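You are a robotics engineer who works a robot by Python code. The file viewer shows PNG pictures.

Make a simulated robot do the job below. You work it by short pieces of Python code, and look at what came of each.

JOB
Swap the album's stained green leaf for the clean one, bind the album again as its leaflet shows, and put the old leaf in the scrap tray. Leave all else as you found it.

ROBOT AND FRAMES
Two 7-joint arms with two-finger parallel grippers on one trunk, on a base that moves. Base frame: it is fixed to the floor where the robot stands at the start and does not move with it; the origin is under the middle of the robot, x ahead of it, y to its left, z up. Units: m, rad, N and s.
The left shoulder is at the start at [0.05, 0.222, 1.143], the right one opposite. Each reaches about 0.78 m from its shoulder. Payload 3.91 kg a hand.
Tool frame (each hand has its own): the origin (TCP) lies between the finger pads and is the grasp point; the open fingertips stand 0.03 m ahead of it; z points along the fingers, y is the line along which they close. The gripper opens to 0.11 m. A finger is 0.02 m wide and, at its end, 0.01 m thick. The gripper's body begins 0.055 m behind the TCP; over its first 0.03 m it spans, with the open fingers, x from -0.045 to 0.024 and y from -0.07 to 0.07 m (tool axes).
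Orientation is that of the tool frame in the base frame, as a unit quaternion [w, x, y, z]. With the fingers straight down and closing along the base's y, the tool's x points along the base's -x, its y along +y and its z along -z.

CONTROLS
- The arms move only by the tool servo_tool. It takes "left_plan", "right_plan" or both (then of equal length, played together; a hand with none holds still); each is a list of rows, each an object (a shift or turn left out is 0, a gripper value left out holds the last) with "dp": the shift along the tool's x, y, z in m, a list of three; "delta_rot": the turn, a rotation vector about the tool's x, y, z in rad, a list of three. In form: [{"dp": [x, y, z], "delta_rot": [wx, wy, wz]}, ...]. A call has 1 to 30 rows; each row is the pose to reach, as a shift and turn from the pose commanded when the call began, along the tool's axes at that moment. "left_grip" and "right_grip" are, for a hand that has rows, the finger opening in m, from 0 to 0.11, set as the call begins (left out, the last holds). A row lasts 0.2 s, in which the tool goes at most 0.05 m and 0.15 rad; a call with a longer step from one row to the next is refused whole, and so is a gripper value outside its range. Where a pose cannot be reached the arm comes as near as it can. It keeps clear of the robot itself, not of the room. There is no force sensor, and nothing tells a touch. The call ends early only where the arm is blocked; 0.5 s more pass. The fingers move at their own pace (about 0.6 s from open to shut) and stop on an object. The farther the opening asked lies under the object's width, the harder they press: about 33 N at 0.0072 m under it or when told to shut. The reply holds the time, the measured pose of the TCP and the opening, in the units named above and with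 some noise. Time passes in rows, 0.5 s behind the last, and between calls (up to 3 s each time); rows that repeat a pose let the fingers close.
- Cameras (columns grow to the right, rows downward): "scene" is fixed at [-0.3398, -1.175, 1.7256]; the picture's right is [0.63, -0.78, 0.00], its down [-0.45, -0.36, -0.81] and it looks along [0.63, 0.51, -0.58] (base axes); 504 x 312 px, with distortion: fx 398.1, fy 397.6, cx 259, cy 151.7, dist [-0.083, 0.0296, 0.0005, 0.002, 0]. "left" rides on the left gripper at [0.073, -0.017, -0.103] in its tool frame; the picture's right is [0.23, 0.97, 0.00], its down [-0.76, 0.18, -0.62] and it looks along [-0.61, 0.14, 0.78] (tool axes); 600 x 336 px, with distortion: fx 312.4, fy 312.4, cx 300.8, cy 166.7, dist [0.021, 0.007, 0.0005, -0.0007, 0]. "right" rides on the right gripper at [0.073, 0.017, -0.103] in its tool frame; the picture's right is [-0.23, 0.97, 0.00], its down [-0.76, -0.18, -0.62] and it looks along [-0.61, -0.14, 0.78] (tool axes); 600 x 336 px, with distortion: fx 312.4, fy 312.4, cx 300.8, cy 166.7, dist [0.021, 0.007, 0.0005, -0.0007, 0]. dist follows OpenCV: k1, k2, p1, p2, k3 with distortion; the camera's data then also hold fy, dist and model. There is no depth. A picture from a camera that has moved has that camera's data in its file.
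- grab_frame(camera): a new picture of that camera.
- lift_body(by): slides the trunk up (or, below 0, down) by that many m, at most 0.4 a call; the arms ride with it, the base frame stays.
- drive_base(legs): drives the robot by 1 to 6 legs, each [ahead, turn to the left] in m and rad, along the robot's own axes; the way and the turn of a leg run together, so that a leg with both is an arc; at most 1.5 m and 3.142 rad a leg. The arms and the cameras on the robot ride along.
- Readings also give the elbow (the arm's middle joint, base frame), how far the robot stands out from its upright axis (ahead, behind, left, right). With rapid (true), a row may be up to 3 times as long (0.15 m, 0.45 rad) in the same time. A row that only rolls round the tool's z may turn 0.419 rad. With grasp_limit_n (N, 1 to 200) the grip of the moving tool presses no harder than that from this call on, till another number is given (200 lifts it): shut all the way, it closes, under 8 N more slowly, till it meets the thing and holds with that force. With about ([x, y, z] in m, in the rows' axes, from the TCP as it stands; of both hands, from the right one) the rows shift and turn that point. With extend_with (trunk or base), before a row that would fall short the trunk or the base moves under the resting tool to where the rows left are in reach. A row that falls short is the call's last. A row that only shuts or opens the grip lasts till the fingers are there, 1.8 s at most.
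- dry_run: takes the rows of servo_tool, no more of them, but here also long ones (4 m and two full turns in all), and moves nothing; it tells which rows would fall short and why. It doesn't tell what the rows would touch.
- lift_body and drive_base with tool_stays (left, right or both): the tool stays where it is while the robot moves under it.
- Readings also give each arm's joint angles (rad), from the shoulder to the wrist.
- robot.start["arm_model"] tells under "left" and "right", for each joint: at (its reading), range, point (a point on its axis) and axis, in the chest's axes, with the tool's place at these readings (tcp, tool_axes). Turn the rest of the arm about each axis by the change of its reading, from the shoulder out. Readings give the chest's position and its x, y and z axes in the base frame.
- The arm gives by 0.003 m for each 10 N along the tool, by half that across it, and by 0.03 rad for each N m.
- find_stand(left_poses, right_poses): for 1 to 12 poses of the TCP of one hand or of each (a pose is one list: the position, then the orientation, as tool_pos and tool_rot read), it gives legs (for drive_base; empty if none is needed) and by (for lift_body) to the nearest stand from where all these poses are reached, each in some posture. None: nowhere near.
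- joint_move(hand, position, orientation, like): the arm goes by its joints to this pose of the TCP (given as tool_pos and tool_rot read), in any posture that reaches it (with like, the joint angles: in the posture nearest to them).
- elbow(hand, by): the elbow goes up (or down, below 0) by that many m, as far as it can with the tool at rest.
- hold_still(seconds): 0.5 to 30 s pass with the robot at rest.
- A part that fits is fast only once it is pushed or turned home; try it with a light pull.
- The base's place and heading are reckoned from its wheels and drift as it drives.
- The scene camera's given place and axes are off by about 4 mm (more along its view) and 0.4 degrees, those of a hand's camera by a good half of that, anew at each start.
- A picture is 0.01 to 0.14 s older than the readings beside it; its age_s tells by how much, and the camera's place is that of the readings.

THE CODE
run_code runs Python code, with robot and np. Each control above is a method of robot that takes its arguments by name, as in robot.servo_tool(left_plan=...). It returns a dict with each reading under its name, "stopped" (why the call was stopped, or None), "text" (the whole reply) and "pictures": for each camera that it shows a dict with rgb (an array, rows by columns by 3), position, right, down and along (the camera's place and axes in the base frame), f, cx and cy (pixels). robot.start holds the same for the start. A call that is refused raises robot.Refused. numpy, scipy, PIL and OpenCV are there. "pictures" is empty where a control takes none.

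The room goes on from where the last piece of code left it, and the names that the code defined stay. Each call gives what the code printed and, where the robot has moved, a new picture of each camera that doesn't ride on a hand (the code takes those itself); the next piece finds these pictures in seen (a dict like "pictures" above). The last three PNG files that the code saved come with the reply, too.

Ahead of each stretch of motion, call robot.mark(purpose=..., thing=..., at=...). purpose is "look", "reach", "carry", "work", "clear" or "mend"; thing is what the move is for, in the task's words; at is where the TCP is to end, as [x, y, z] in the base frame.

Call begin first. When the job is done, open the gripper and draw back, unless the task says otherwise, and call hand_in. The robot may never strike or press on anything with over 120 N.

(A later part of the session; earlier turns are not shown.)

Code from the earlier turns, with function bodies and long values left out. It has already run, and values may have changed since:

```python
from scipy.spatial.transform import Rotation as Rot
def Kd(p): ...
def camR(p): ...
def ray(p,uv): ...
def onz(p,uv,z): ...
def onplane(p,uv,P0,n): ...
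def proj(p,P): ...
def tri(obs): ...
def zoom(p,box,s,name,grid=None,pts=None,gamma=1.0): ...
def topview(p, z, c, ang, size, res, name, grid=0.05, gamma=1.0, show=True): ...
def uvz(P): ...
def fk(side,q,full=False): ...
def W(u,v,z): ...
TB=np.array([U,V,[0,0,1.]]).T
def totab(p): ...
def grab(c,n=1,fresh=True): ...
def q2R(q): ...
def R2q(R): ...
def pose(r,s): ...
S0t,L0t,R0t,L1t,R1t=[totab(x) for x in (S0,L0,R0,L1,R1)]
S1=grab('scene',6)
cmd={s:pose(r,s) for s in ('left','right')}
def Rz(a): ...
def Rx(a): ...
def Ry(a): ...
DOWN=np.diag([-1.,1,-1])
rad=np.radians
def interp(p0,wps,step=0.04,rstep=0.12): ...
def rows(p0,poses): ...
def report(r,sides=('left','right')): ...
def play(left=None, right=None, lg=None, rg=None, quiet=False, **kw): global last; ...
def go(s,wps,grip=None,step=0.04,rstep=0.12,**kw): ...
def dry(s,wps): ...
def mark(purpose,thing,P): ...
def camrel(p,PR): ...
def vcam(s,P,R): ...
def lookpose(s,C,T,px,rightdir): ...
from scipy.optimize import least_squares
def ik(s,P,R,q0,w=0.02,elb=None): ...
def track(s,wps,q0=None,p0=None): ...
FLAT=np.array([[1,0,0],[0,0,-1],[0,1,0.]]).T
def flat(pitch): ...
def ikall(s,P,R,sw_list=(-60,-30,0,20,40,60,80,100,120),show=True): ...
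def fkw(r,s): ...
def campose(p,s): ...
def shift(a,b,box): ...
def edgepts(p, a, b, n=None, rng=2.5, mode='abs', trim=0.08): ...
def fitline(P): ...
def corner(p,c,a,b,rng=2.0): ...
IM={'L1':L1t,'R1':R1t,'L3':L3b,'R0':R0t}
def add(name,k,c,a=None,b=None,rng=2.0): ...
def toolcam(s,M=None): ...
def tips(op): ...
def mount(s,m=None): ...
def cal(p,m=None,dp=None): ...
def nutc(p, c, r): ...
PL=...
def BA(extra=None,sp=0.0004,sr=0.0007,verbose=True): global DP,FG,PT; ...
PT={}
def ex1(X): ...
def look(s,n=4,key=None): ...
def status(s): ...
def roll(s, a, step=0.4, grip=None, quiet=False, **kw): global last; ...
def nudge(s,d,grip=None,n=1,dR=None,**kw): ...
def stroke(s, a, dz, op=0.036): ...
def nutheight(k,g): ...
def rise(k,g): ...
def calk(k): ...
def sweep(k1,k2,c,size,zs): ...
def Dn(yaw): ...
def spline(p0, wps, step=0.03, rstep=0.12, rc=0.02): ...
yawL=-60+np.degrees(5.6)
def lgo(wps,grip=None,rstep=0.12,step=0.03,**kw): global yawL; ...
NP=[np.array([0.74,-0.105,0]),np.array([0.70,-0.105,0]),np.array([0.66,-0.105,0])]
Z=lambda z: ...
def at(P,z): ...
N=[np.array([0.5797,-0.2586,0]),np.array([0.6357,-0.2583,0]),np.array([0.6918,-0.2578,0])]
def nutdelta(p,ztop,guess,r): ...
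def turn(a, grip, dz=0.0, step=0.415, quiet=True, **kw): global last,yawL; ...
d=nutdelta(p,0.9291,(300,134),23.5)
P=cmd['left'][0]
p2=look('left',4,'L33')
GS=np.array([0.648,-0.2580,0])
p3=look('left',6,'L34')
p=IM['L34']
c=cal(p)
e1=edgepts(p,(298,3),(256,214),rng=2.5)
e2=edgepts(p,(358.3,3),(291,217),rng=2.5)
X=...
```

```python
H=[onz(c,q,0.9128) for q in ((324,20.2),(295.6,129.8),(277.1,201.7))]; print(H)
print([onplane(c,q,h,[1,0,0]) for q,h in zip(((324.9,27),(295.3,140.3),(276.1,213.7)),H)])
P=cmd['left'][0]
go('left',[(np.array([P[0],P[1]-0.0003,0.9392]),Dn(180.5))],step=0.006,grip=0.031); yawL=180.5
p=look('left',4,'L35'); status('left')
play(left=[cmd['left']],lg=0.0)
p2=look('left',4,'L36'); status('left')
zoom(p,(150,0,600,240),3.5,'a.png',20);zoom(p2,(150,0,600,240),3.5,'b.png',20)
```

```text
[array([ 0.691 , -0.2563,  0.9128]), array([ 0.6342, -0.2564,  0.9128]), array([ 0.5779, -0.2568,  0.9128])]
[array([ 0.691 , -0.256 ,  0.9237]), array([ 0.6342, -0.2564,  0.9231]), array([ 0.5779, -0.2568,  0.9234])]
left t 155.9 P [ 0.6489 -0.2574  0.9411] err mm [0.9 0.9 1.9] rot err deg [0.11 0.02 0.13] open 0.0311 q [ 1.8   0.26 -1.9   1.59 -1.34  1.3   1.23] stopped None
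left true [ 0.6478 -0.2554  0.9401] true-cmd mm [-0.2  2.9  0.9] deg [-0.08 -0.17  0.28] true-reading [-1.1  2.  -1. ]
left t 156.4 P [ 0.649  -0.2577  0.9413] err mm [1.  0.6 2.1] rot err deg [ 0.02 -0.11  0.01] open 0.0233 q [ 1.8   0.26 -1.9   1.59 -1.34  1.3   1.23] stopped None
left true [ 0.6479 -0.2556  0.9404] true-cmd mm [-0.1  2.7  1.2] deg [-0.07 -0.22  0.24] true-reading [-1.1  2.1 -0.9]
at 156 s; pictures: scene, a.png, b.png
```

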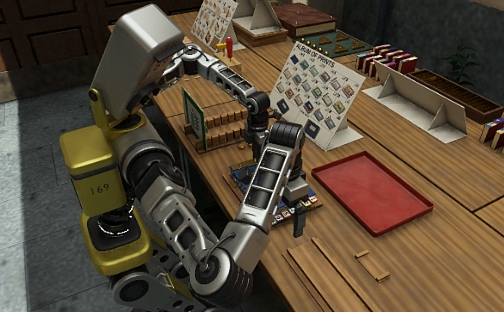

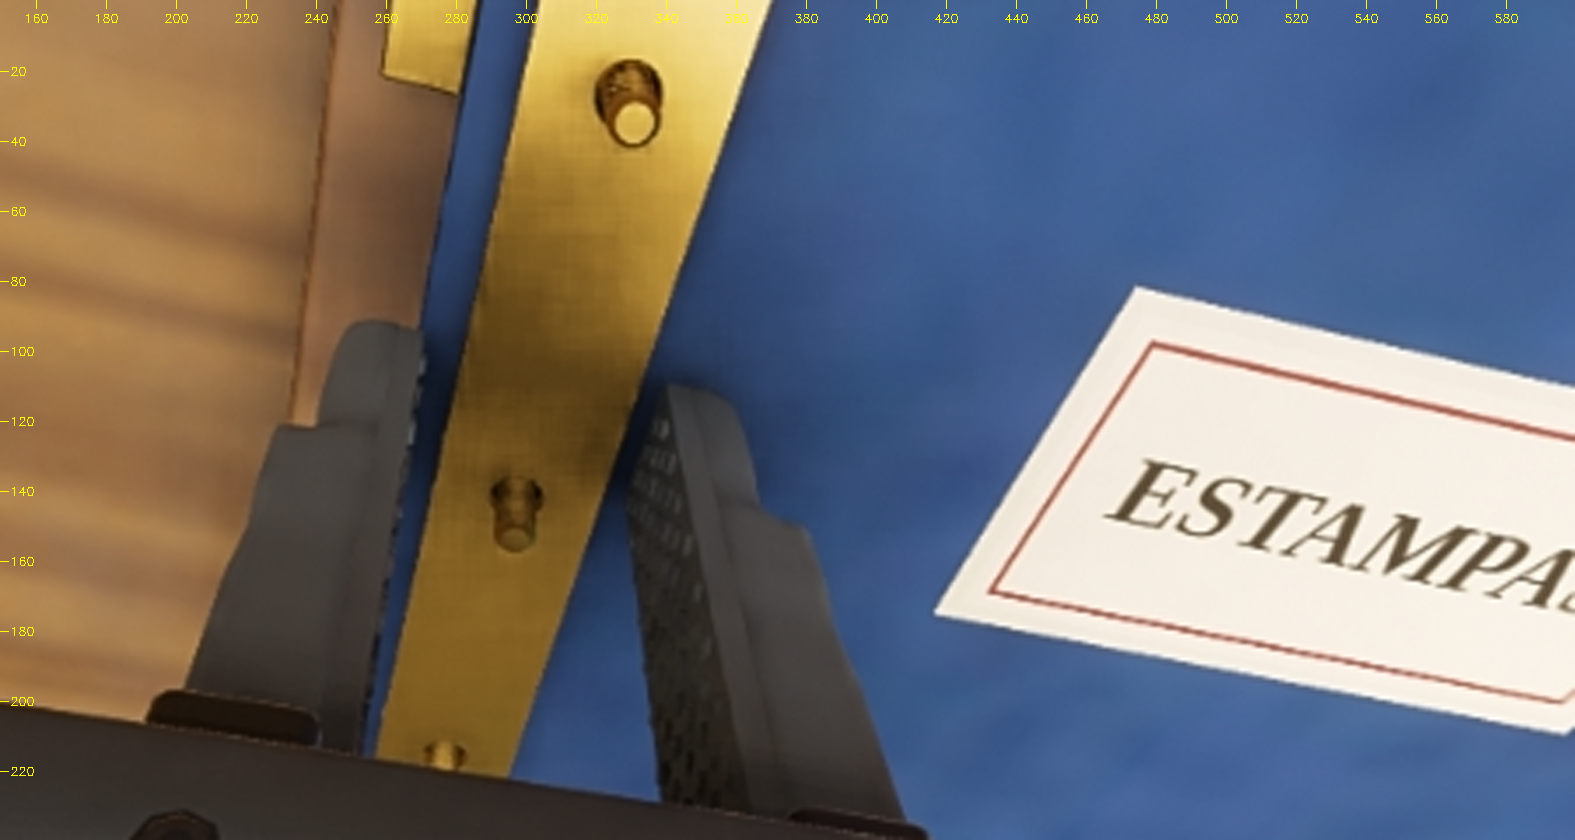

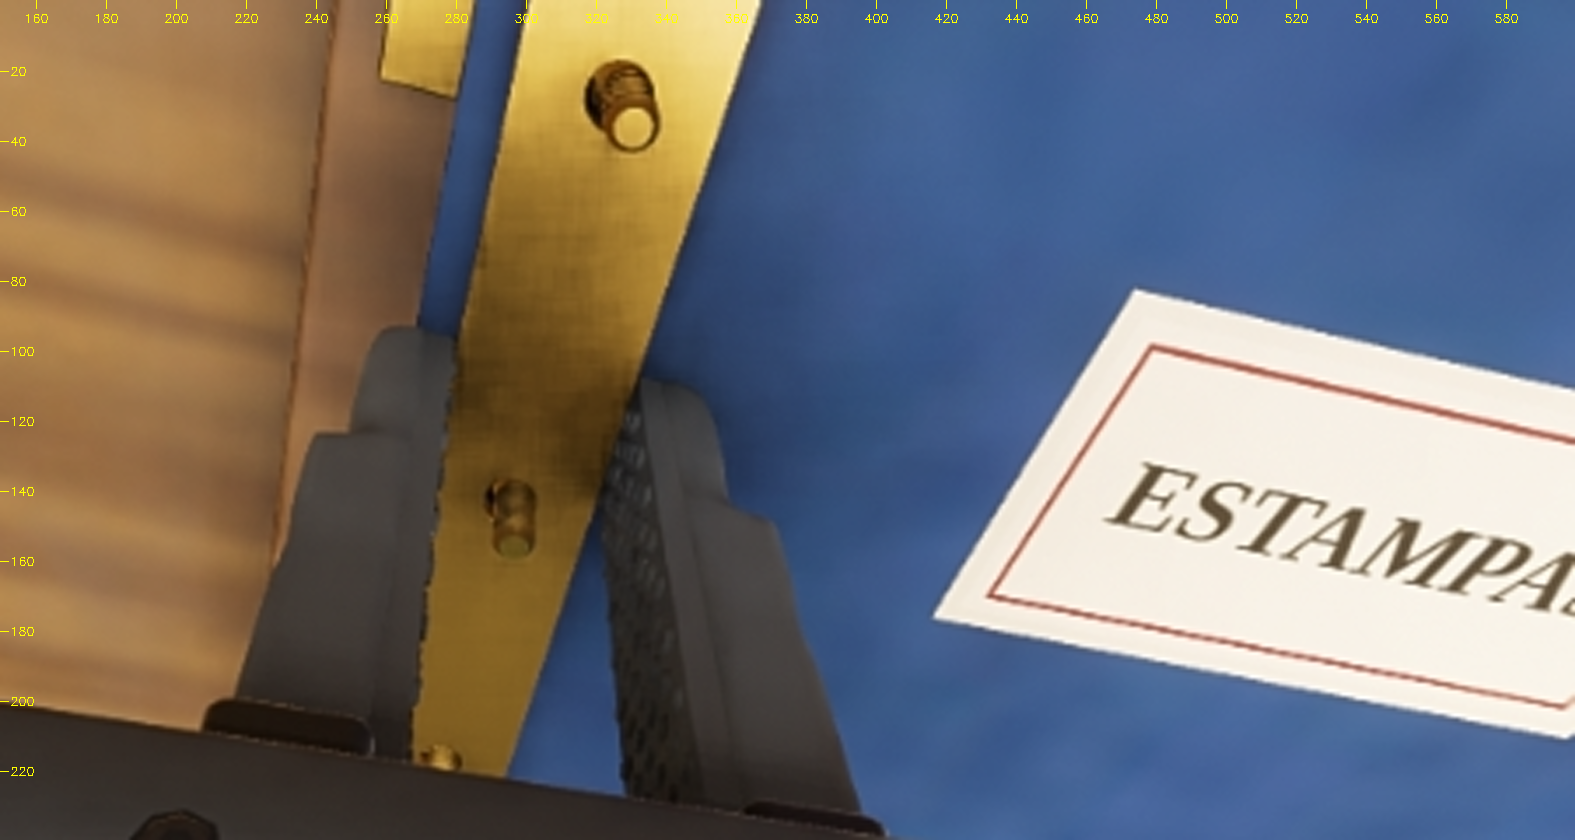

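```python
SP={'bar':np.array([0.794,-0.147,0]),'s1':np.array([0.794,-0.195,0]),'s2':np.array([0.609,-0.145,0]),'s3':np.array([0.609,-0.188,0])}
mark('carry','brass bar',at(SP['bar'],0.891))
P=cmd['left'][0]
go('left',[(np.array([P[0],P[1]-0.0005,0.950]),cmd['left'][1],0.005),(np.array([P[0],P[1]-0.0005,0.966]),cmd['left'][1],0.009)])
p=look('left',6,'L37'); status('left')
zoom(p,(150,0,600,240),3.5,'a.png',20)
```

```text
left t 157.8 P [ 0.6472 -0.2603  0.9659] err mm [-0.8 -1.5 -0.1] rot err deg [0.11 0.02 0.13] open 0.0233 q [ 1.85  0.27 -1.88  1.59 -1.3   1.34  1.22] stopped None
left true [ 0.6477 -0.2568  0.965 ] true-cmd mm [-0.3  2.  -1. ] deg [ 0.   -0.12  0.22] true-reading [ 0.5  3.5 -0.9]
at 158 s; pictures: scene, a.png
```

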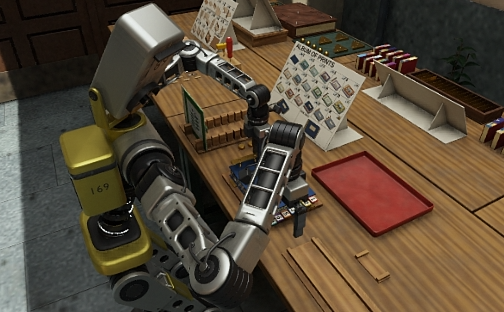

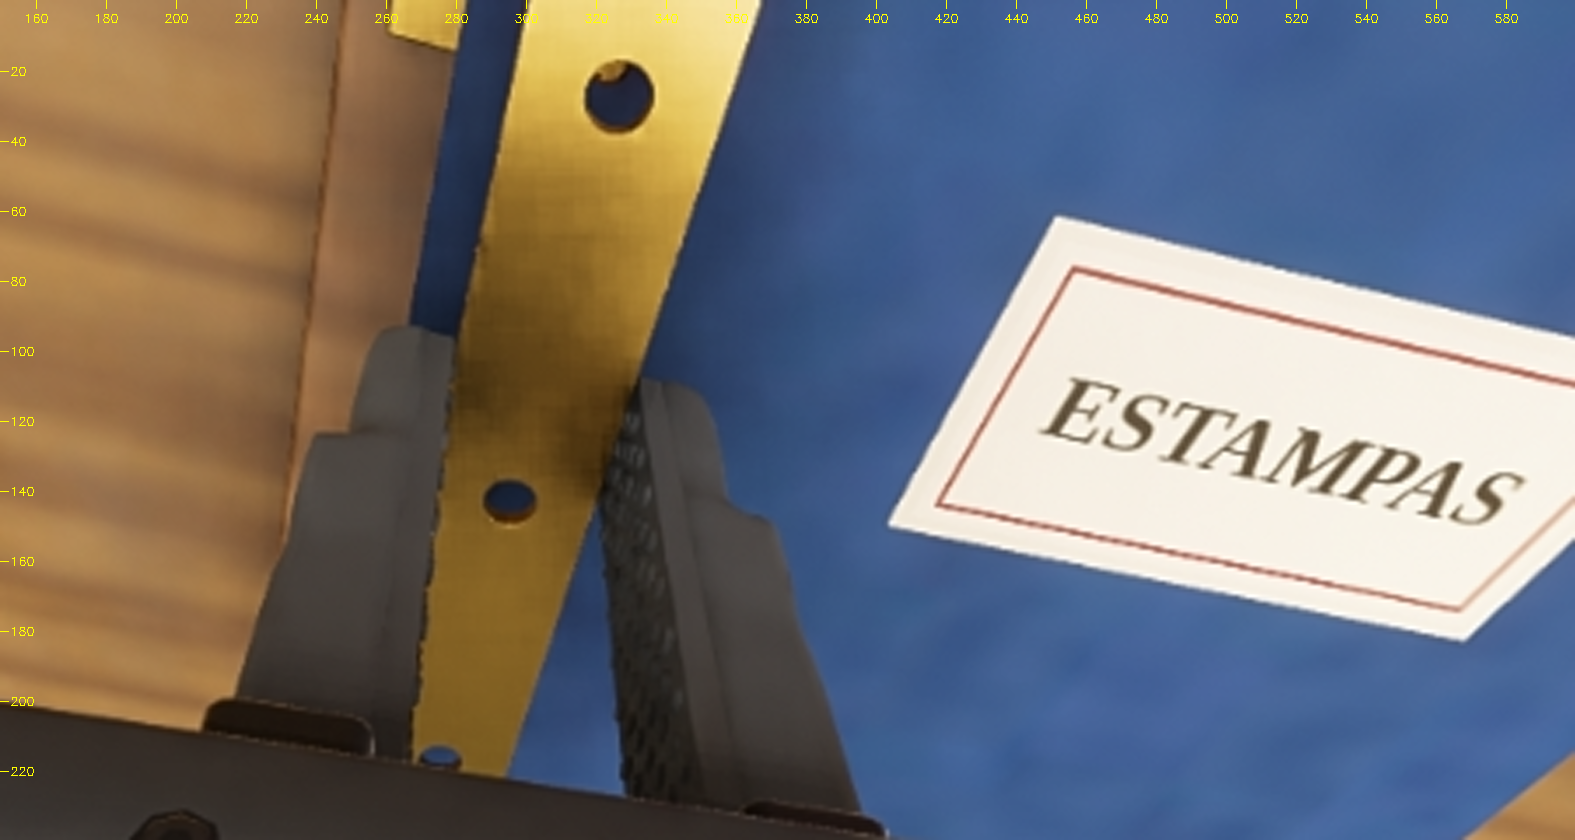

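```python
S=SP['bar']
lgo([(at((0.74,-0.175),0.962),180),(at(S,0.925),180),(at(S,0.897),180,0.015),(at(S,0.8902),180,0.005)])
p=look('left',4,'L38'); status('left')
mark('clear','brass bar',at(S,0.93))
play(left=[cmd['left']],lg=0.032,quiet=True)
p2=look('left',4,'L39')
zoom(p,(0,0,600,240),3,'a.png',20);zoom(p2,(0,0,600,240),3,'b.png',20)
c=cal(R1t,dp=DP['R1'])
for nm,uv,z in (('cover corner',(500.3,42),0.9102),('leaf7 corner',(486.5,34.5),0.879),('back corner',(482.5,30.5),0.875),('tab7 out near',(457.5,44.5),0.879),('tab7 out far',(455.3,66),0.879),('tab1 far',(450,181.5),0.905),('tab1 near',(451.3,168),0.905)): print(nm,onz(c,uv,z))
```

```text
left t 160.3 P [ 0.7938 -0.1482  0.8911] err mm [-0.2 -1.2  0.9] rot err deg [-0.2  -0.16  0.04] open 0.0233 q [ 1.59  0.21 -1.9   0.83 -1.33  1.34  0.55] stopped None
elbow [ 0.5428 -0.0162  1.1426]
left true [ 0.7933 -0.1444  0.8909] true-cmd mm [-0.7  2.6  0.7] deg [-0.18 -0.07  0.19] true-reading [-0.5  3.8 -0.2]
cover corner [ 0.5484 -0.4904  0.9102]
leaf7 corner [ 0.5512 -0.4881  0.879 ]
back corner [ 0.548  -0.4907  0.875 ]
tab7 out near [ 0.5558 -0.5147  0.879 ]
tab7 out far [ 0.5782 -0.514   0.879 ]
tab1 far [ 0.7199 -0.5132  0.905 ]
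tab1 near [ 0.6974 -0.5141  0.905 ]
at 161 s; pictures: scene, a.png, b.png
```

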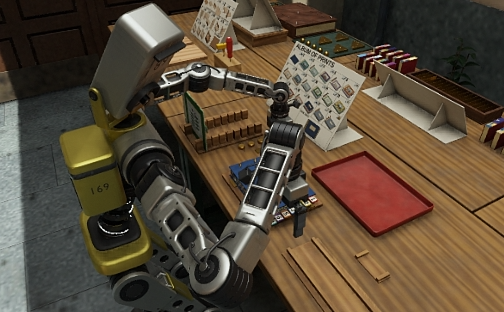

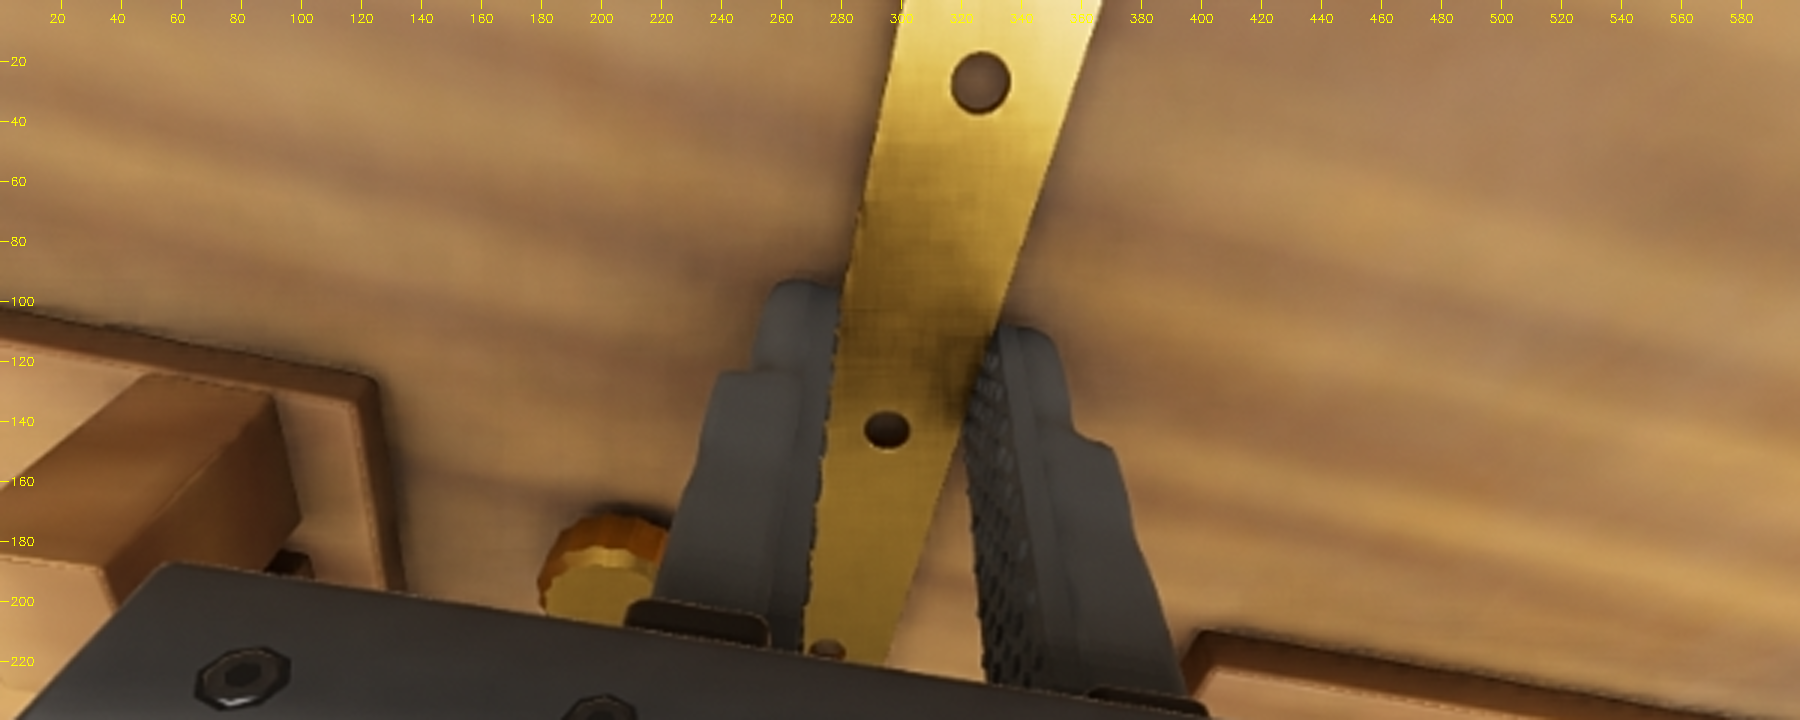

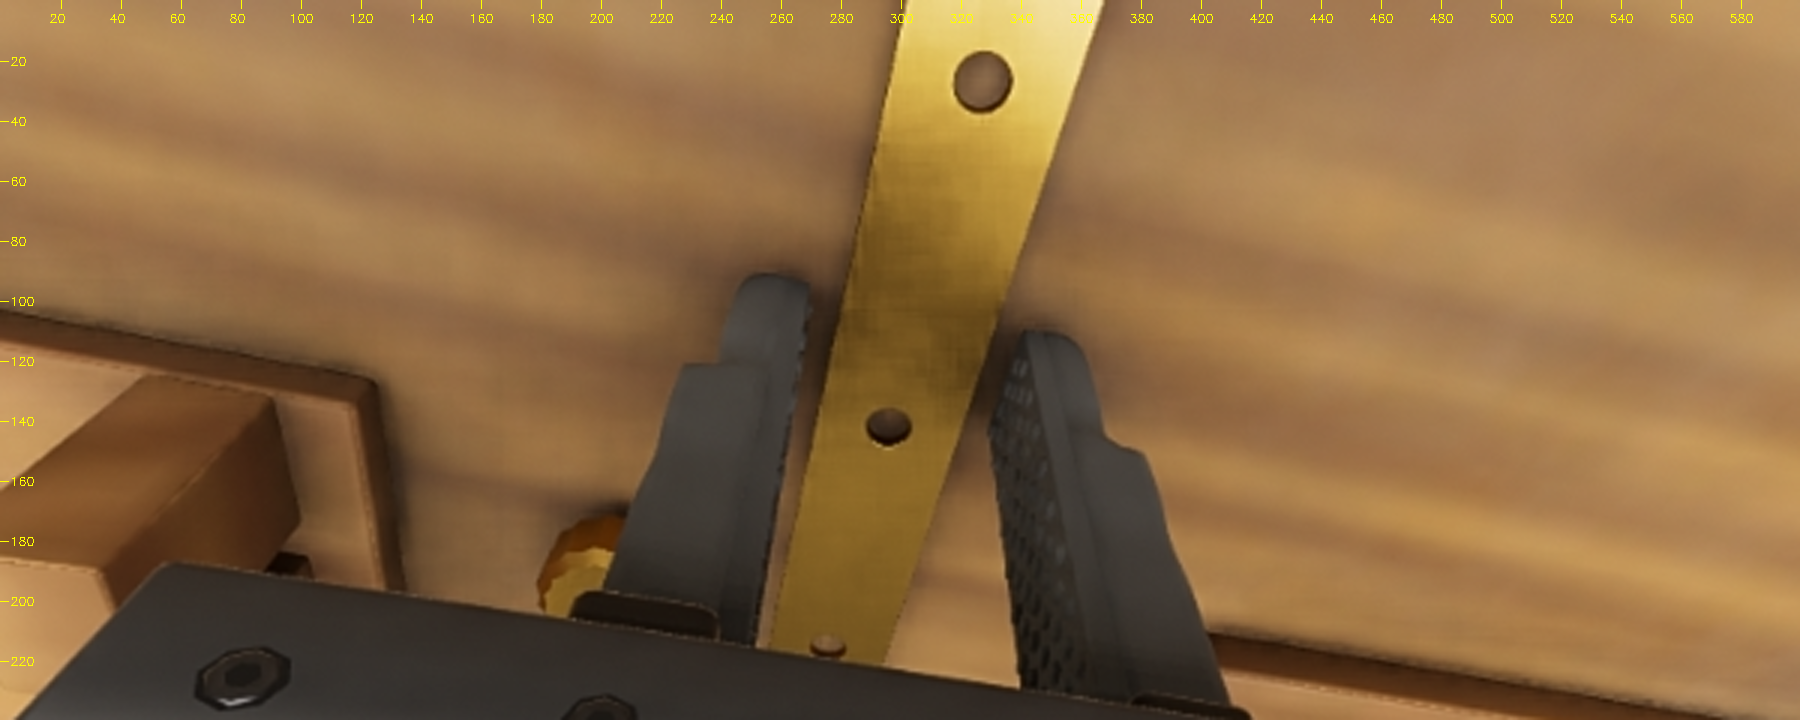

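```python
zoom(IM['L19'],(60,0,260,210),5,'a.png',10,gamma=0.8)
zoom(IM['L33'],(0,0,240,210),5,'b.png',10,gamma=0.8)
zoom(IM['L1'],(440,0,600,240),5,'c.png',10,gamma=0.8)
```

```text
at 161 s; pictures: a.png, b.png, c.png
```

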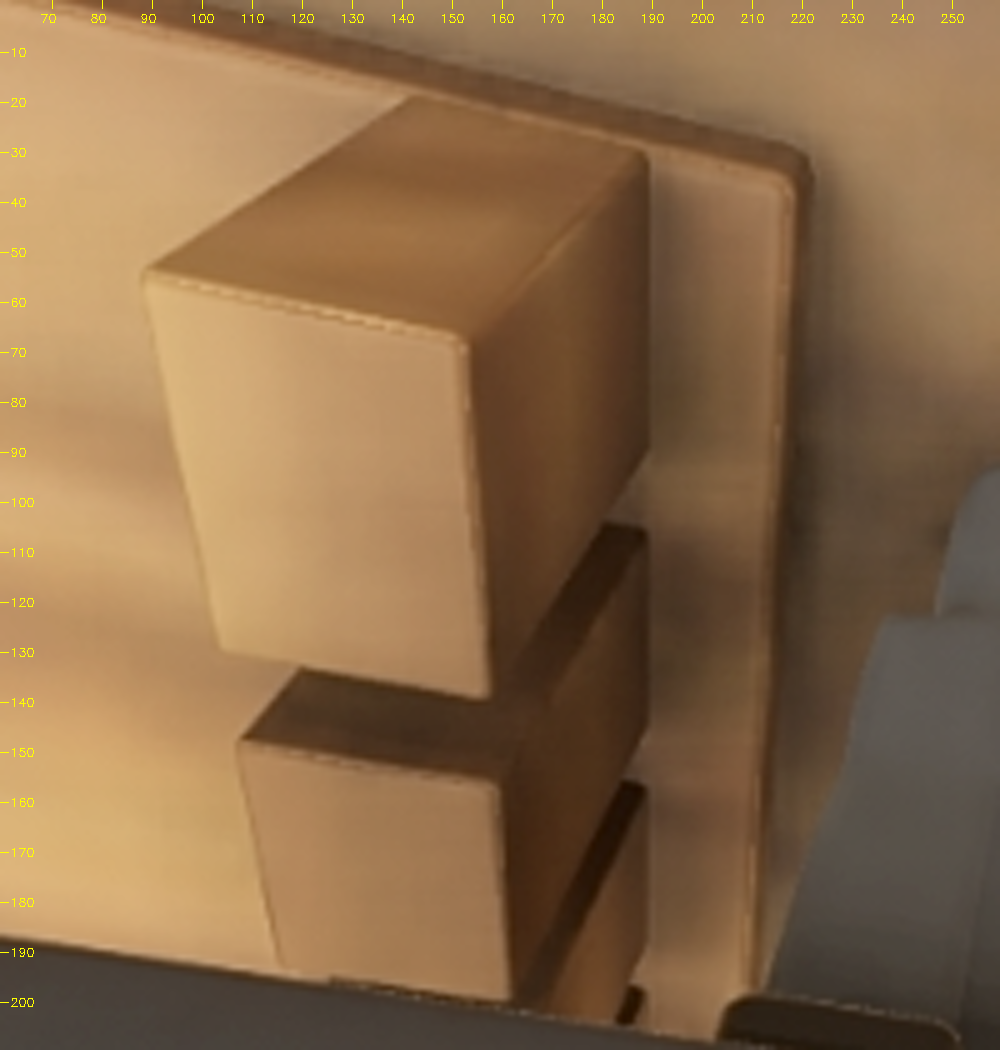

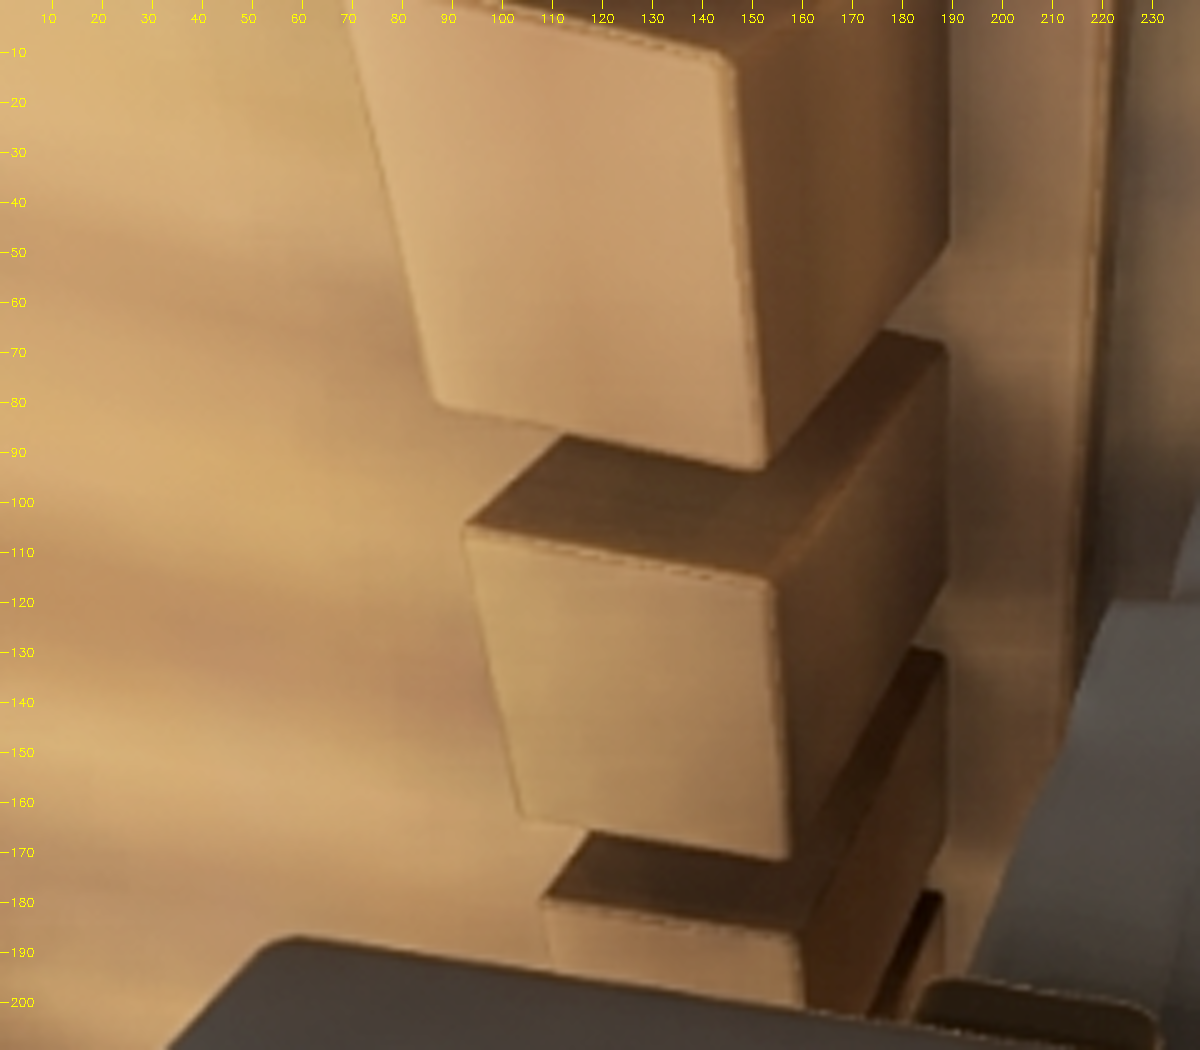

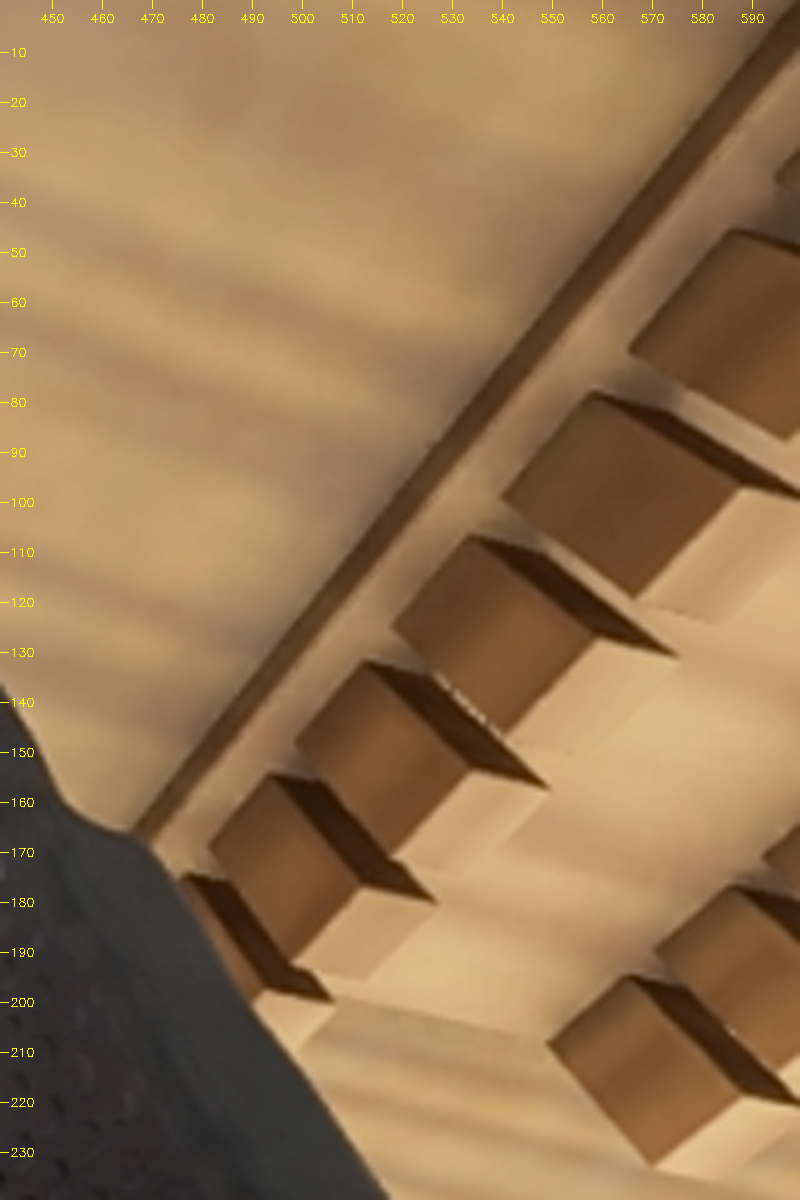

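```python
RO=[('L19',0,0,'flt',(87.5,53.5)),('L19',0,0,'frt',(153.3,67)),('L19',0,0,'nlt',(103.7,129.3)),('L19',0,0,'nrt',(158,139.5)),('L19',0,0,'frb',(189.3,30.5)),('L19',0,0,'nrb',(189.3,90)),
('L19',0,1,'flt',(107,147)),('L19',0,1,'frt',(159.7,155.3)),('L19',0,1,'frb',(189,105.5)),('L19',0,1,'nrb',(189,146.5)),('L19',0,2,'frb',(188.7,156.5)),('L19',0,2,'nrb',(188.5,187.5)),('L19',0,3,'frb',(188,197)),
('L33',0,2,'frt',(146.5,10.5)),('L33',0,2,'nrt',(153,93.5)),('L33',0,2,'nlt',(86.3,80.3)),('L33',0,2,'nrb',(189.5,48)),('L33',0,3,'flt',(92.3,104)),('L33',0,3,'frt',(154.7,115.3)),('L33',0,3,'nlt',(104,163)),('L33',0,3,'nrt',(158,171.5)),('L33',0,3,'frb',(189,68.3)),('L33',0,3,'nrb',(189,115.5)),('L33',0,4,'flt',(107.7,178.5)),('L33',0,4,'frt',(159.5,186.3)),('L33',0,4,'frb',(188.7,130)),('L33',0,4,'nrb',(188.7,166.5)),
('L1',0,0,'nrt',(490.5,198)),('L1',0,0,'nlt',(506,199.7)),('L1',0,1,'nrb',(493.7,154)),('L1',0,1,'frb',(481,168.5)),('L1',0,1,'nrt',(511.5,177)),('L1',0,1,'frt',(498,192.5)),('L1',0,1,'nlt',(527,180)),
('L1',0,2,'nrb',(512.3,131.5)),('L1',0,2,'frb',(498.5,148)),('L1',0,2,'nrt',(533.5,153.5)),('L1',0,2,'frt',(518.3,171)),('L1',0,2,'nlt',(549.7,157.3)),
('L1',0,3,'nrb',(533.3,106.3)),('L1',0,3,'frb',(518,124.3)),('L1',0,3,'nrt',(558.5,126.5)),('L1',0,3,'frt',(541,146.7)),('L1',0,3,'nlt',(575.7,131)),
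('L1',0,4,'nrb',(558,77.7)),('L1',0,4,'frb',(540,99)),('L1',0,4,'nrt',(587.5,97)),('L1',0,4,'frt',(566.7,119.3)),('L1',0,5,'nrb',(586,45.3)),('L1',0,5,'frb',(565.3,69.3)),('L1',0,5,'frt',(596.5,87.7)),
('L1',1,0,'frb',(549,208.3)),('L1',1,0,'nrb',(565.3,194.5)),('L1',1,0,'nrt',(587.7,218.5)),('L1',1,0,'frt',(569.7,233)),('L1',1,1,'frb',(570.3,189.5)),('L1',1,1,'nrb',(586,176.5))]
def rackpt(x,row,j,cn):
    u0,v0,pitch,bl_,w,zt,zf,yaw,dv=x[:9]
    a=-j*pitch-(bl_ if cn[0]=='n' else 0); b=row*dv+(w if cn[1]=='l' else 0)
    return np.array([u0+a*np.cos(yaw)-b*np.sin(yaw),v0+a*np.sin(yaw)+b*np.cos(yaw),zt if cn[2]=='t' else zf])
ks=['L19','L33','L1']
def f(x):
    dps={'L19':x[9:15],'L33':x[15:21],'L1':DP['L1']+x[21:27]}; cs={k:cal(IM[k],dp=dps[k]) for k in ks}
    res=[(proj(cs[k],rackpt(x,row,j,cn))[0]-uv)/0.5 for k,row,j,cn,uv in RO]
    return np.r_[np.ravel(res),x[9:21]/0.0012,x[21:27]/0.0005]
o=least_squares(f,np.r_[0.77,-0.046,0.031,0.024,0.018,0.91,0.868,0,0.12,np.zeros(18)],x_scale=0.001,loss='soft_l1'); RK=o.x[:9]
print(RK*1000,np.degrees(RK[7]),(o.x[9:]*1000).round(1),np.sqrt((o.fun[:-18]**2).mean())*0.5)
for j in range(8): print('slot behind block',j,(rackpt(RK,0,j,'nrt')+rackpt(RK,0,j+1,'frt'))/2,(rackpt(RK,1,j,'nlt')+rackpt(RK,1,j+1,'flt'))/2)
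zoom(S1,(165,70,275,165),10,'c.png',10,gamma=0.8,pts=proj(S1,[rackpt(RK,r_,j,'nrt') for r_ in (0,1) for j in range(8)]))
```

```text
[766.5295 -52.0217  30.089   22.548   17.3623 908.6234 870.1119   4.2492 120.4164] 0.24346187361113575 [-1.2  0.5 -1.6 -0.7  0.2 -0.1 -0.6  0.6  0.7 -0.2  1.3 -0.1  0.3 -0.2  0.1 -0.1 -0.1 -0. ] 1.3789096543557582
slot behind block 0 [ 0.7402 -0.0521  0.9086] [0.7396 0.0856 0.9086]
slot behind block 1 [ 0.7101 -0.0523  0.9086] [0.7095 0.0855 0.9086]
slot behind block 2 [ 0.68   -0.0524  0.9086] [0.6794 0.0854 0.9086]
slot behind block 3 [ 0.6499 -0.0525  0.9086] [0.6494 0.0853 0.9086]
slot behind block 4 [ 0.6199 -0.0526  0.9086] [0.6193 0.0851 0.9086]
slot behind block 5 [ 0.5898 -0.0528  0.9086] [0.5892 0.085  0.9086]
slot behind block 6 [ 0.5597 -0.0529  0.9086] [0.5591 0.0849 0.9086]
slot behind block 7 [ 0.5296 -0.053   0.9086] [0.529  0.0847 0.9086]
at 161 s; pictures: c.png
```

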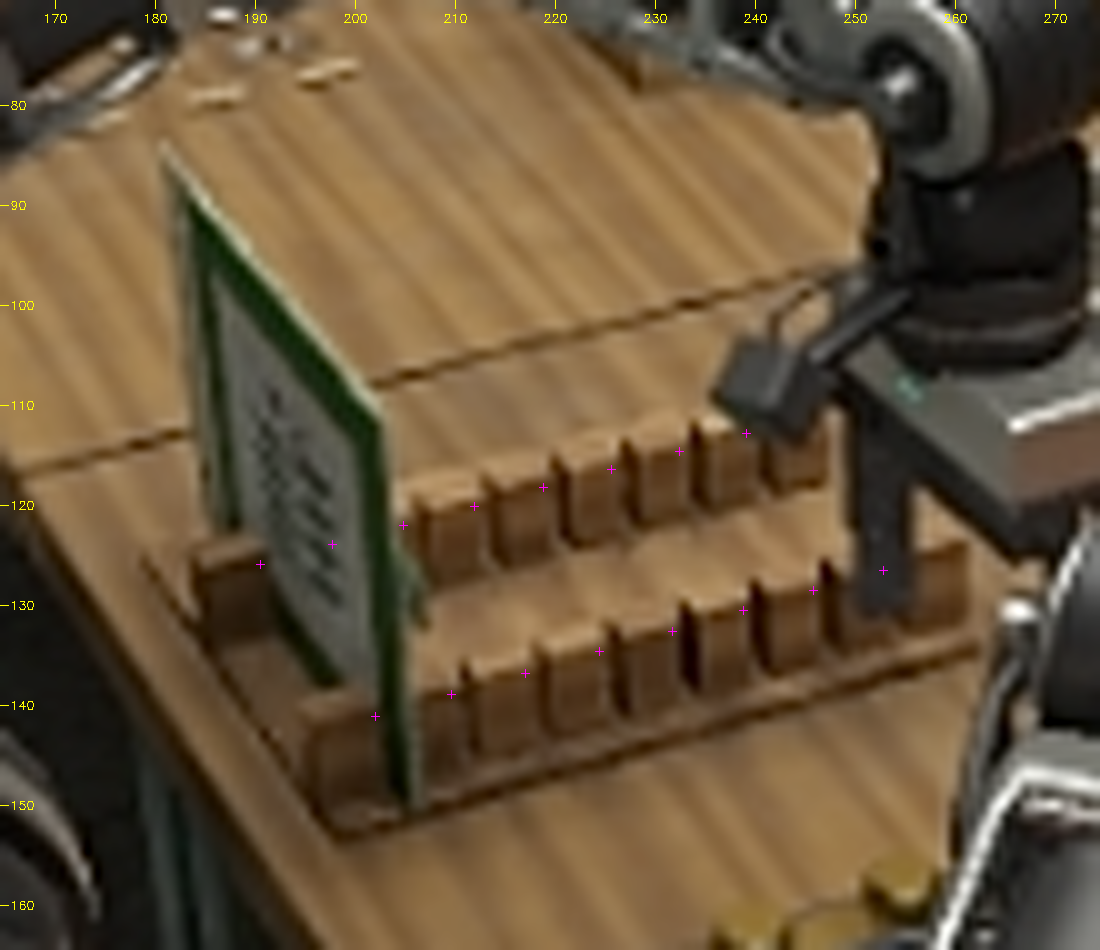

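```python
res=o.fun[:-18].reshape(-1,2)*0.5
for ro,e in zip(RO,res): print(ro[:4],e.round(1),end='; ')
```

```text
('L19', 0, 0, 'flt') [1.3 8. ]; ('L19', 0, 0, 'frt') [0.1 8.2]; ('L19', 0, 0, 'nlt') [-1.5 -1.4]; ('L19', 0, 0, 'nrt') [-0.2 -1.6]; ('L19', 0, 0, 'frb') [0.2 5.6]; ('L19', 0, 0, 'nrb') [ 0.1 -1. ]; ('L19', 0, 1, 'flt') [-1.2 -0.7]; ('L19', 0, 1, 'frt') [-0.7  0.1]; ('L19', 0, 1, 'frb') [ 0.3 -1.1]; ('L19', 0, 1, 'nrb') [ 0.  -1.8]; ('L19', 0, 2, 'frb') [0.2 0.2]; ('L19', 0, 2, 'nrb') [0.1 1.1]; ('L19', 0, 3, 'frb') [0.5 1.2]; ('L33', 0, 2, 'frt') [-0.  -0.3]; ('L33', 0, 2, 'nrt') [-0.2 -0.1]; ('L33', 0, 2, 'nlt') [ 1.  -0.3]; ('L33', 0, 2, 'nrb') [-0.2  1.3]; ('L33', 0, 3, 'flt') [ 0.  -0.3]; ('L33', 0, 3, 'frt') [-0.3  0.4]; ('L33', 0, 3, 'nlt') [ 0.4 -0.6]; ('L33', 0, 3, 'nrt') [ 0.2 -0.3]; ('L33', 0, 3, 'frb') [ 0.2 -0.4]; ('L33', 0, 3, 'nrb') [-0.1  0.7]; ('L33', 0, 4, 'flt') [-0.   0.2]; ('L33', 0, 4, 'frt') [-0.3  0.5]; ('L33', 0, 4, 'frb') [0.1 0.3]; ('L33', 0, 4, 'nrb') [-0.3  0.9]; ('L1', 0, 0, 'nrt') [ 2.2 -0.7]; ('L1', 0, 0, 'nlt') [0.9 0.8]; ('L1', 0, 1, 'nrb') [-0.3 -0.2]; ('L1', 0, 1, 'frb') [-0.4  0.6]; ('L1', 0, 1, 'nrt') [ 0.6 -0.4]; ('L1', 0, 1, 'frt') [-0.6 -0.2]; ('L1', 0, 1, 'nlt') [0.1 0.1]; ('L1', 0, 2, 'nrb') [-0.  -0.1]; ('L1', 0, 2, 'frb') [-0.6  0.4]; ('L1', 0, 2, 'nrt') [ 0.6 -0.3]; ('L1', 0, 2, 'frt') [-0.9 -0. ]; ('L1', 0, 2, 'nlt') [ 0.2 -0.1]; ('L1', 0, 3, 'nrb') [ 0.2 -0.2]; ('L1', 0, 3, 'frb') [-0.7  1. ]; ('L1', 0, 3, 'nrt') [0.8 0.2]; ('L1', 0, 3, 'frt') [-0.9  0.2]; ('L1', 0, 3, 'nlt') [0.3 0.2]; ('L1', 0, 4, 'nrb') [-0.1 -0.2]; ('L1', 0, 4, 'frb') [-0.7  0.3]; ('L1', 0, 4, 'nrt') [ 1.  -0.8]; ('L1', 0, 4, 'frt') [-0.5  0.2]; ('L1', 0, 5, 'nrb') [ 0.1 -0.6]; ('L1', 0, 5, 'frb') [-0.8  0.4]; ('L1', 0, 5, 'frt') [0.1 0.1];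 ('L1', 1, 0, 'frb') [ 1.3 -1.2]; ('L1', 1, 0, 'nrb') [-0.8  0.1]; ('L1', 1, 0, 'nrt') [0.4 0.2]; ('L1', 1, 0, 'frt') [ 2.  -1.7]; ('L1', 1, 1, 'frb') [-0.8  0.7]; ('L1', 1, 1, 'nrb') [-0.6 -0.1];
at 161 s; pictures: none, as the robot has not moved
```

```python
RO=[x for x in RO if not(x[2]==0 and x[3][0]=='f')]
o=least_squares(f,o.x,x_scale=0.001,loss='soft_l1'); RK=o.x[:9]
print(RK*1000,np.degrees(RK[7]),(o.x[9:]*1000).round(1),np.sqrt((o.fun[:-18]**2).mean())*0.5)
SL=[(rackpt(RK,0,j,'nrt')+rackpt(RK,0,j+1,'frt'))/2 for j in range(8)]; print(np.array(SL)[:,0])
c=cal(IM['L34']); print('clean leaf bottom corner',onz(c,(29,163.5),0.87))
AY=rad(0.45)   # album yaw
def RF(pitch,psi=0): return Rz(AY)@Rx(-rad(pitch))@Rz(rad(psi))@FLAT
def fromE(E,R,op): return np.array(E,float)-R@np.array([0,op/2,0.03])
Rh=RF(20); Ph=fromE((0.634,-0.512,0.906),Rh,0.02); print(Ph)
wpsR=[((0.55,-0.65,1.07),Rz(rad(-85))@Ry(rad(0))@DOWN),((0.61,-0.60,0.99),RF(55)),(Ph,Rh)]
dry('right',wpsR)
cv=vcam('right',Ph,Rh); print(cv['position'],proj(cv,[(0.634,-0.489,0.9102),(0.547,-0.489,0.9102),(0.66,-0.489,0.9102),(0.634,-0.258,0.923),(0.578,-0.258,0.923)]))
print(cmd['right'])
```

```text
[765.8572 -51.8766  29.9788  22.2996  17.3827 908.4612 869.8123   4.3258 120.9157] 0.2478472633779872 [ 0.2  0.   0.2 -0.1  0.4  0.1 -1.   0.8  0.4 -0.4  0.7 -0.3  0.1 -0.1 -0.1 -0.1 -0.1  0. ] 0.5264793535641173
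[0.7397 0.7097 0.6798 0.6498 0.6198 0.5898 0.5598 0.5299]
clean leaf bottom corner [ 0.5333 -0.0744  0.87  ]
[ 0.6342 -0.5368  0.9257]
right hand would fall short: row 2, 3 (row 2: joint 7 at its end (1 is at the shoulder); short by 0.061 m and 2.496 rad; another posture of the arm reaches the last pose; with extend_with the robot looks for a place from which the rows are in reach)
[ 0.7092 -0.6396  0.945 ] [[297.6631  99.222 ]
 [326.288  208.4717]
 [285.1587  51.4775]
 [218.1216  27.0461]
 [236.3086  74.9349]]
(array([ 0.4988, -0.6649,  1.1013]), array([[-0.9989, -0.0468,  0.    ],
       [-0.0468,  0.9989, -0.    ],
       [ 0.    ,  0.    , -1.    ]]))
at 161 s; pictures: scene
```

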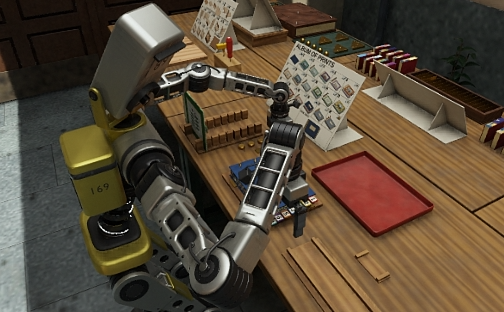

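```python
def smoothpath(keys,n=None,step=0.035,rstep=0.13,sm=True):
    # keys: list of (P,R[,step]); consecutive rotations < 150 deg; rounded corners
    dense=[]
    for (P0,R0_,*_),(P1,R1_,*st) in zip(keys[:-1],keys[1:]):
        P0=np.array(P0,float);P1=np.array(P1,float); rv=Rot.from_matrix(R1_@R0_.T).as_rotvec()
        k=max(np.linalg.norm(P1-P0)/(st[0] if st else step),np.linalg.norm(rv)/rstep,0.5); m=int(np.ceil(k*10))
        for i in range(m): t=i/m; dense.append(np.r_[P0+(P1-P0)*t,Rot.from_matrix(Rot.from_rotvec(rv*t).as_matrix()@R0_).as_quat()])
    dense.append(np.r_[np.array(keys[-1][0],float),Rot.from_matrix(keys[-1][1]).as_quat()]); D=np.array(dense)
    for i in range(1,len(D)):
        if D[i,3:]@D[i-1,3:]<0: D[i,3:]*=-1
    if sm:
        ker=np.ones(11)/11; D=np.stack([np.convolve(np.r_[[D[0,j]]*10,D[:,j],[D[-1,j]]*10],ker,'valid') for j in range(7)],1)
    n=n or int(np.ceil((len(D)-1)/10)); xs=np.linspace(0,len(D)-1,n+1)[1:]
    out=[]
    for x in xs:
        i=min(int(x),len(D)-2); d=D[i]+(D[i+1]-D[i])*(x-i); out.append((d[:3],Rot.from_quat(d[3:]).as_matrix()))
    return out
def rgo(wps,grip=None,step=0.035,rstep=0.13,**kw):
    ps=smoothpath([cmd['right']]+list(wps),step=step,rstep=rstep)
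    r=play(right=ps,rg=grip,**kw); print('elbow',TB.T@np.array(r['right_elbow'])); return r
def dryp(s,ps):
    k=max(1,int(np.ceil(len(ps)/30))); q=ps[::-1][::k][::-1]
    print(len(ps),robot.dry_run(**{s+'_plan':rows(cmd[s],q)})['text'])
def RT(yaw,tilt): return Rx(rad(tilt))@Rz(rad(yaw))@DOWN
Ph=fromE((0.634,-0.53,0.925),Rh,0.02)
keys=[cmd['right'],((0.55,-0.65,1.07),RT(-70,10)),((0.60,-0.62,1.02),RT(-140,35)),(Ph,Rh)]
ps=smoothpath(keys); dryp('right',ps)
```

```text
28 right hand would fall short: row 28 (row 28: joint 5, 7 at its end (1 is at the shoulder); short by 0.002 m and 1.047 rad; another posture of the arm reaches the last pose; with extend_with the robot looks for a place from which the rows are in reach)
at 161 s; pictures: scene
```

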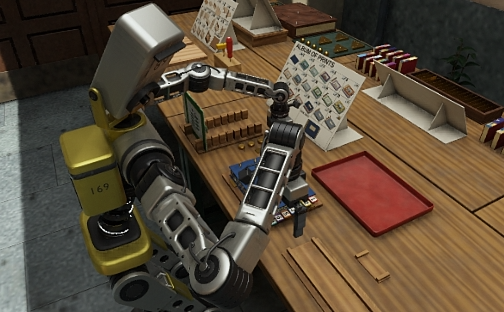

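```python
def rows(p0,poses):
    P0,R0_=p0; out=[]; prev=np.zeros(3)
    for P,R in poses:
        rv=Rot.from_matrix(R0_.T@R).as_rotvec(); a=np.linalg.norm(rv)
        if a>1e-6:
            alt=rv*(a-2*np.pi)/a
            if np.linalg.norm(alt-prev)<np.linalg.norm(rv-prev): rv=alt
        prev=rv
        out.append({'dp':[float(x) for x in R0_.T@(np.array(P)-P0)],'delta_rot':[float(x) for x in rv]})
    return out
dryp('right',ps)
S=SP['bar']
LW=(np.array([0.43,-0.06,1.07]),Dn(180))
keysL=[cmd['left'],(at(S,0.96),Dn(180)),((0.72,-0.2,1.05),Dn(180)),((0.50,-0.2,1.07),Dn(180)),LW]
psL=smoothpath(keysL); dryp('left',psL)
ikall('left',*LW,(60,90,120));
```

```text
28 every row is in reach
18 left hand would fall short: row 18 (row 18: joint 4 at its end (1 is at the shoulder); short by 0.007 m and 0.0 rad; the last pose is in reach with the trunk moved by -0.05 m; with extend_with the robot looks for a place from which the rows are in reach)
pose [ 0.43 -0.06  1.07] wrist dist 0.216
at 161 s; pictures: scene
```

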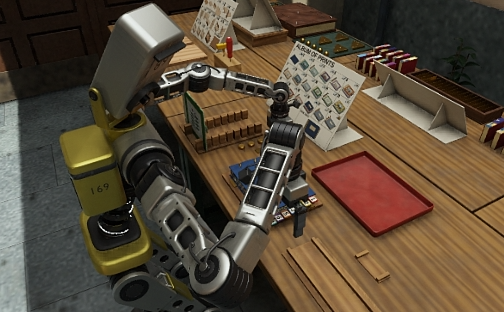

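```python
LW=(np.array([0.63,0.04,1.18]),Ry(rad(-25))@Dn(180))
keysL=[cmd['left'],(at(S,0.95),Dn(180),0.025),((0.74,-0.16,1.11),Ry(rad(-15))@Dn(180)),LW]
psL=smoothpath(keysL); dryp('left',psL)
mark('reach','front cover',Ph)
r=play(left=psL,right=ps,rg=0.02)
print(TB.T@np.array(r['left_elbow']),TB.T@np.array(r['right_elbow']))
p=look('right',6,'R2'); status('right'); pl=look('left',6,'L40'); status('left')
zoom(p,(0,0,600,260),3,'a.png',20); zoom(pl,(0,0,600,260),3,'b.png',20)
```

```text
16 every row is in reach
left t 167.1 P [0.6275 0.0401 1.1789] err mm [-2.5  0.1 -1.1] rot err deg [ 0.13 -0.07  0.11] open 0.0321 q [ 2.36  1.17 -1.8   1.86 -1.4   1.61  0.64] stopped None
right t 167.1 P [ 0.6339 -0.5557  0.9451] err mm [-0.3 -0.9  0.4] rot err deg [-0.09  0.31 -0.04] open 0.0204 q [-1.08  2.05  0.38  1.56  0.2   1.15 -0.65] stopped None
[0.3329 0.195  1.238 ] [ 0.4182 -0.774   1.1963]
right true [ 0.6322 -0.5554  0.9452] true-cmd mm [-2.  -0.6  0.5] deg [0.07 0.16 0.02] true-reading [-1.7  0.3  0.1]
left true [0.6258 0.0408 1.179 ] true-cmd mm [-4.2  0.8 -1. ] deg [0.09 0.03 0.02] true-reading [-1.7  0.7  0.1]
at 167 s; pictures: scene, a.png, b.png
```

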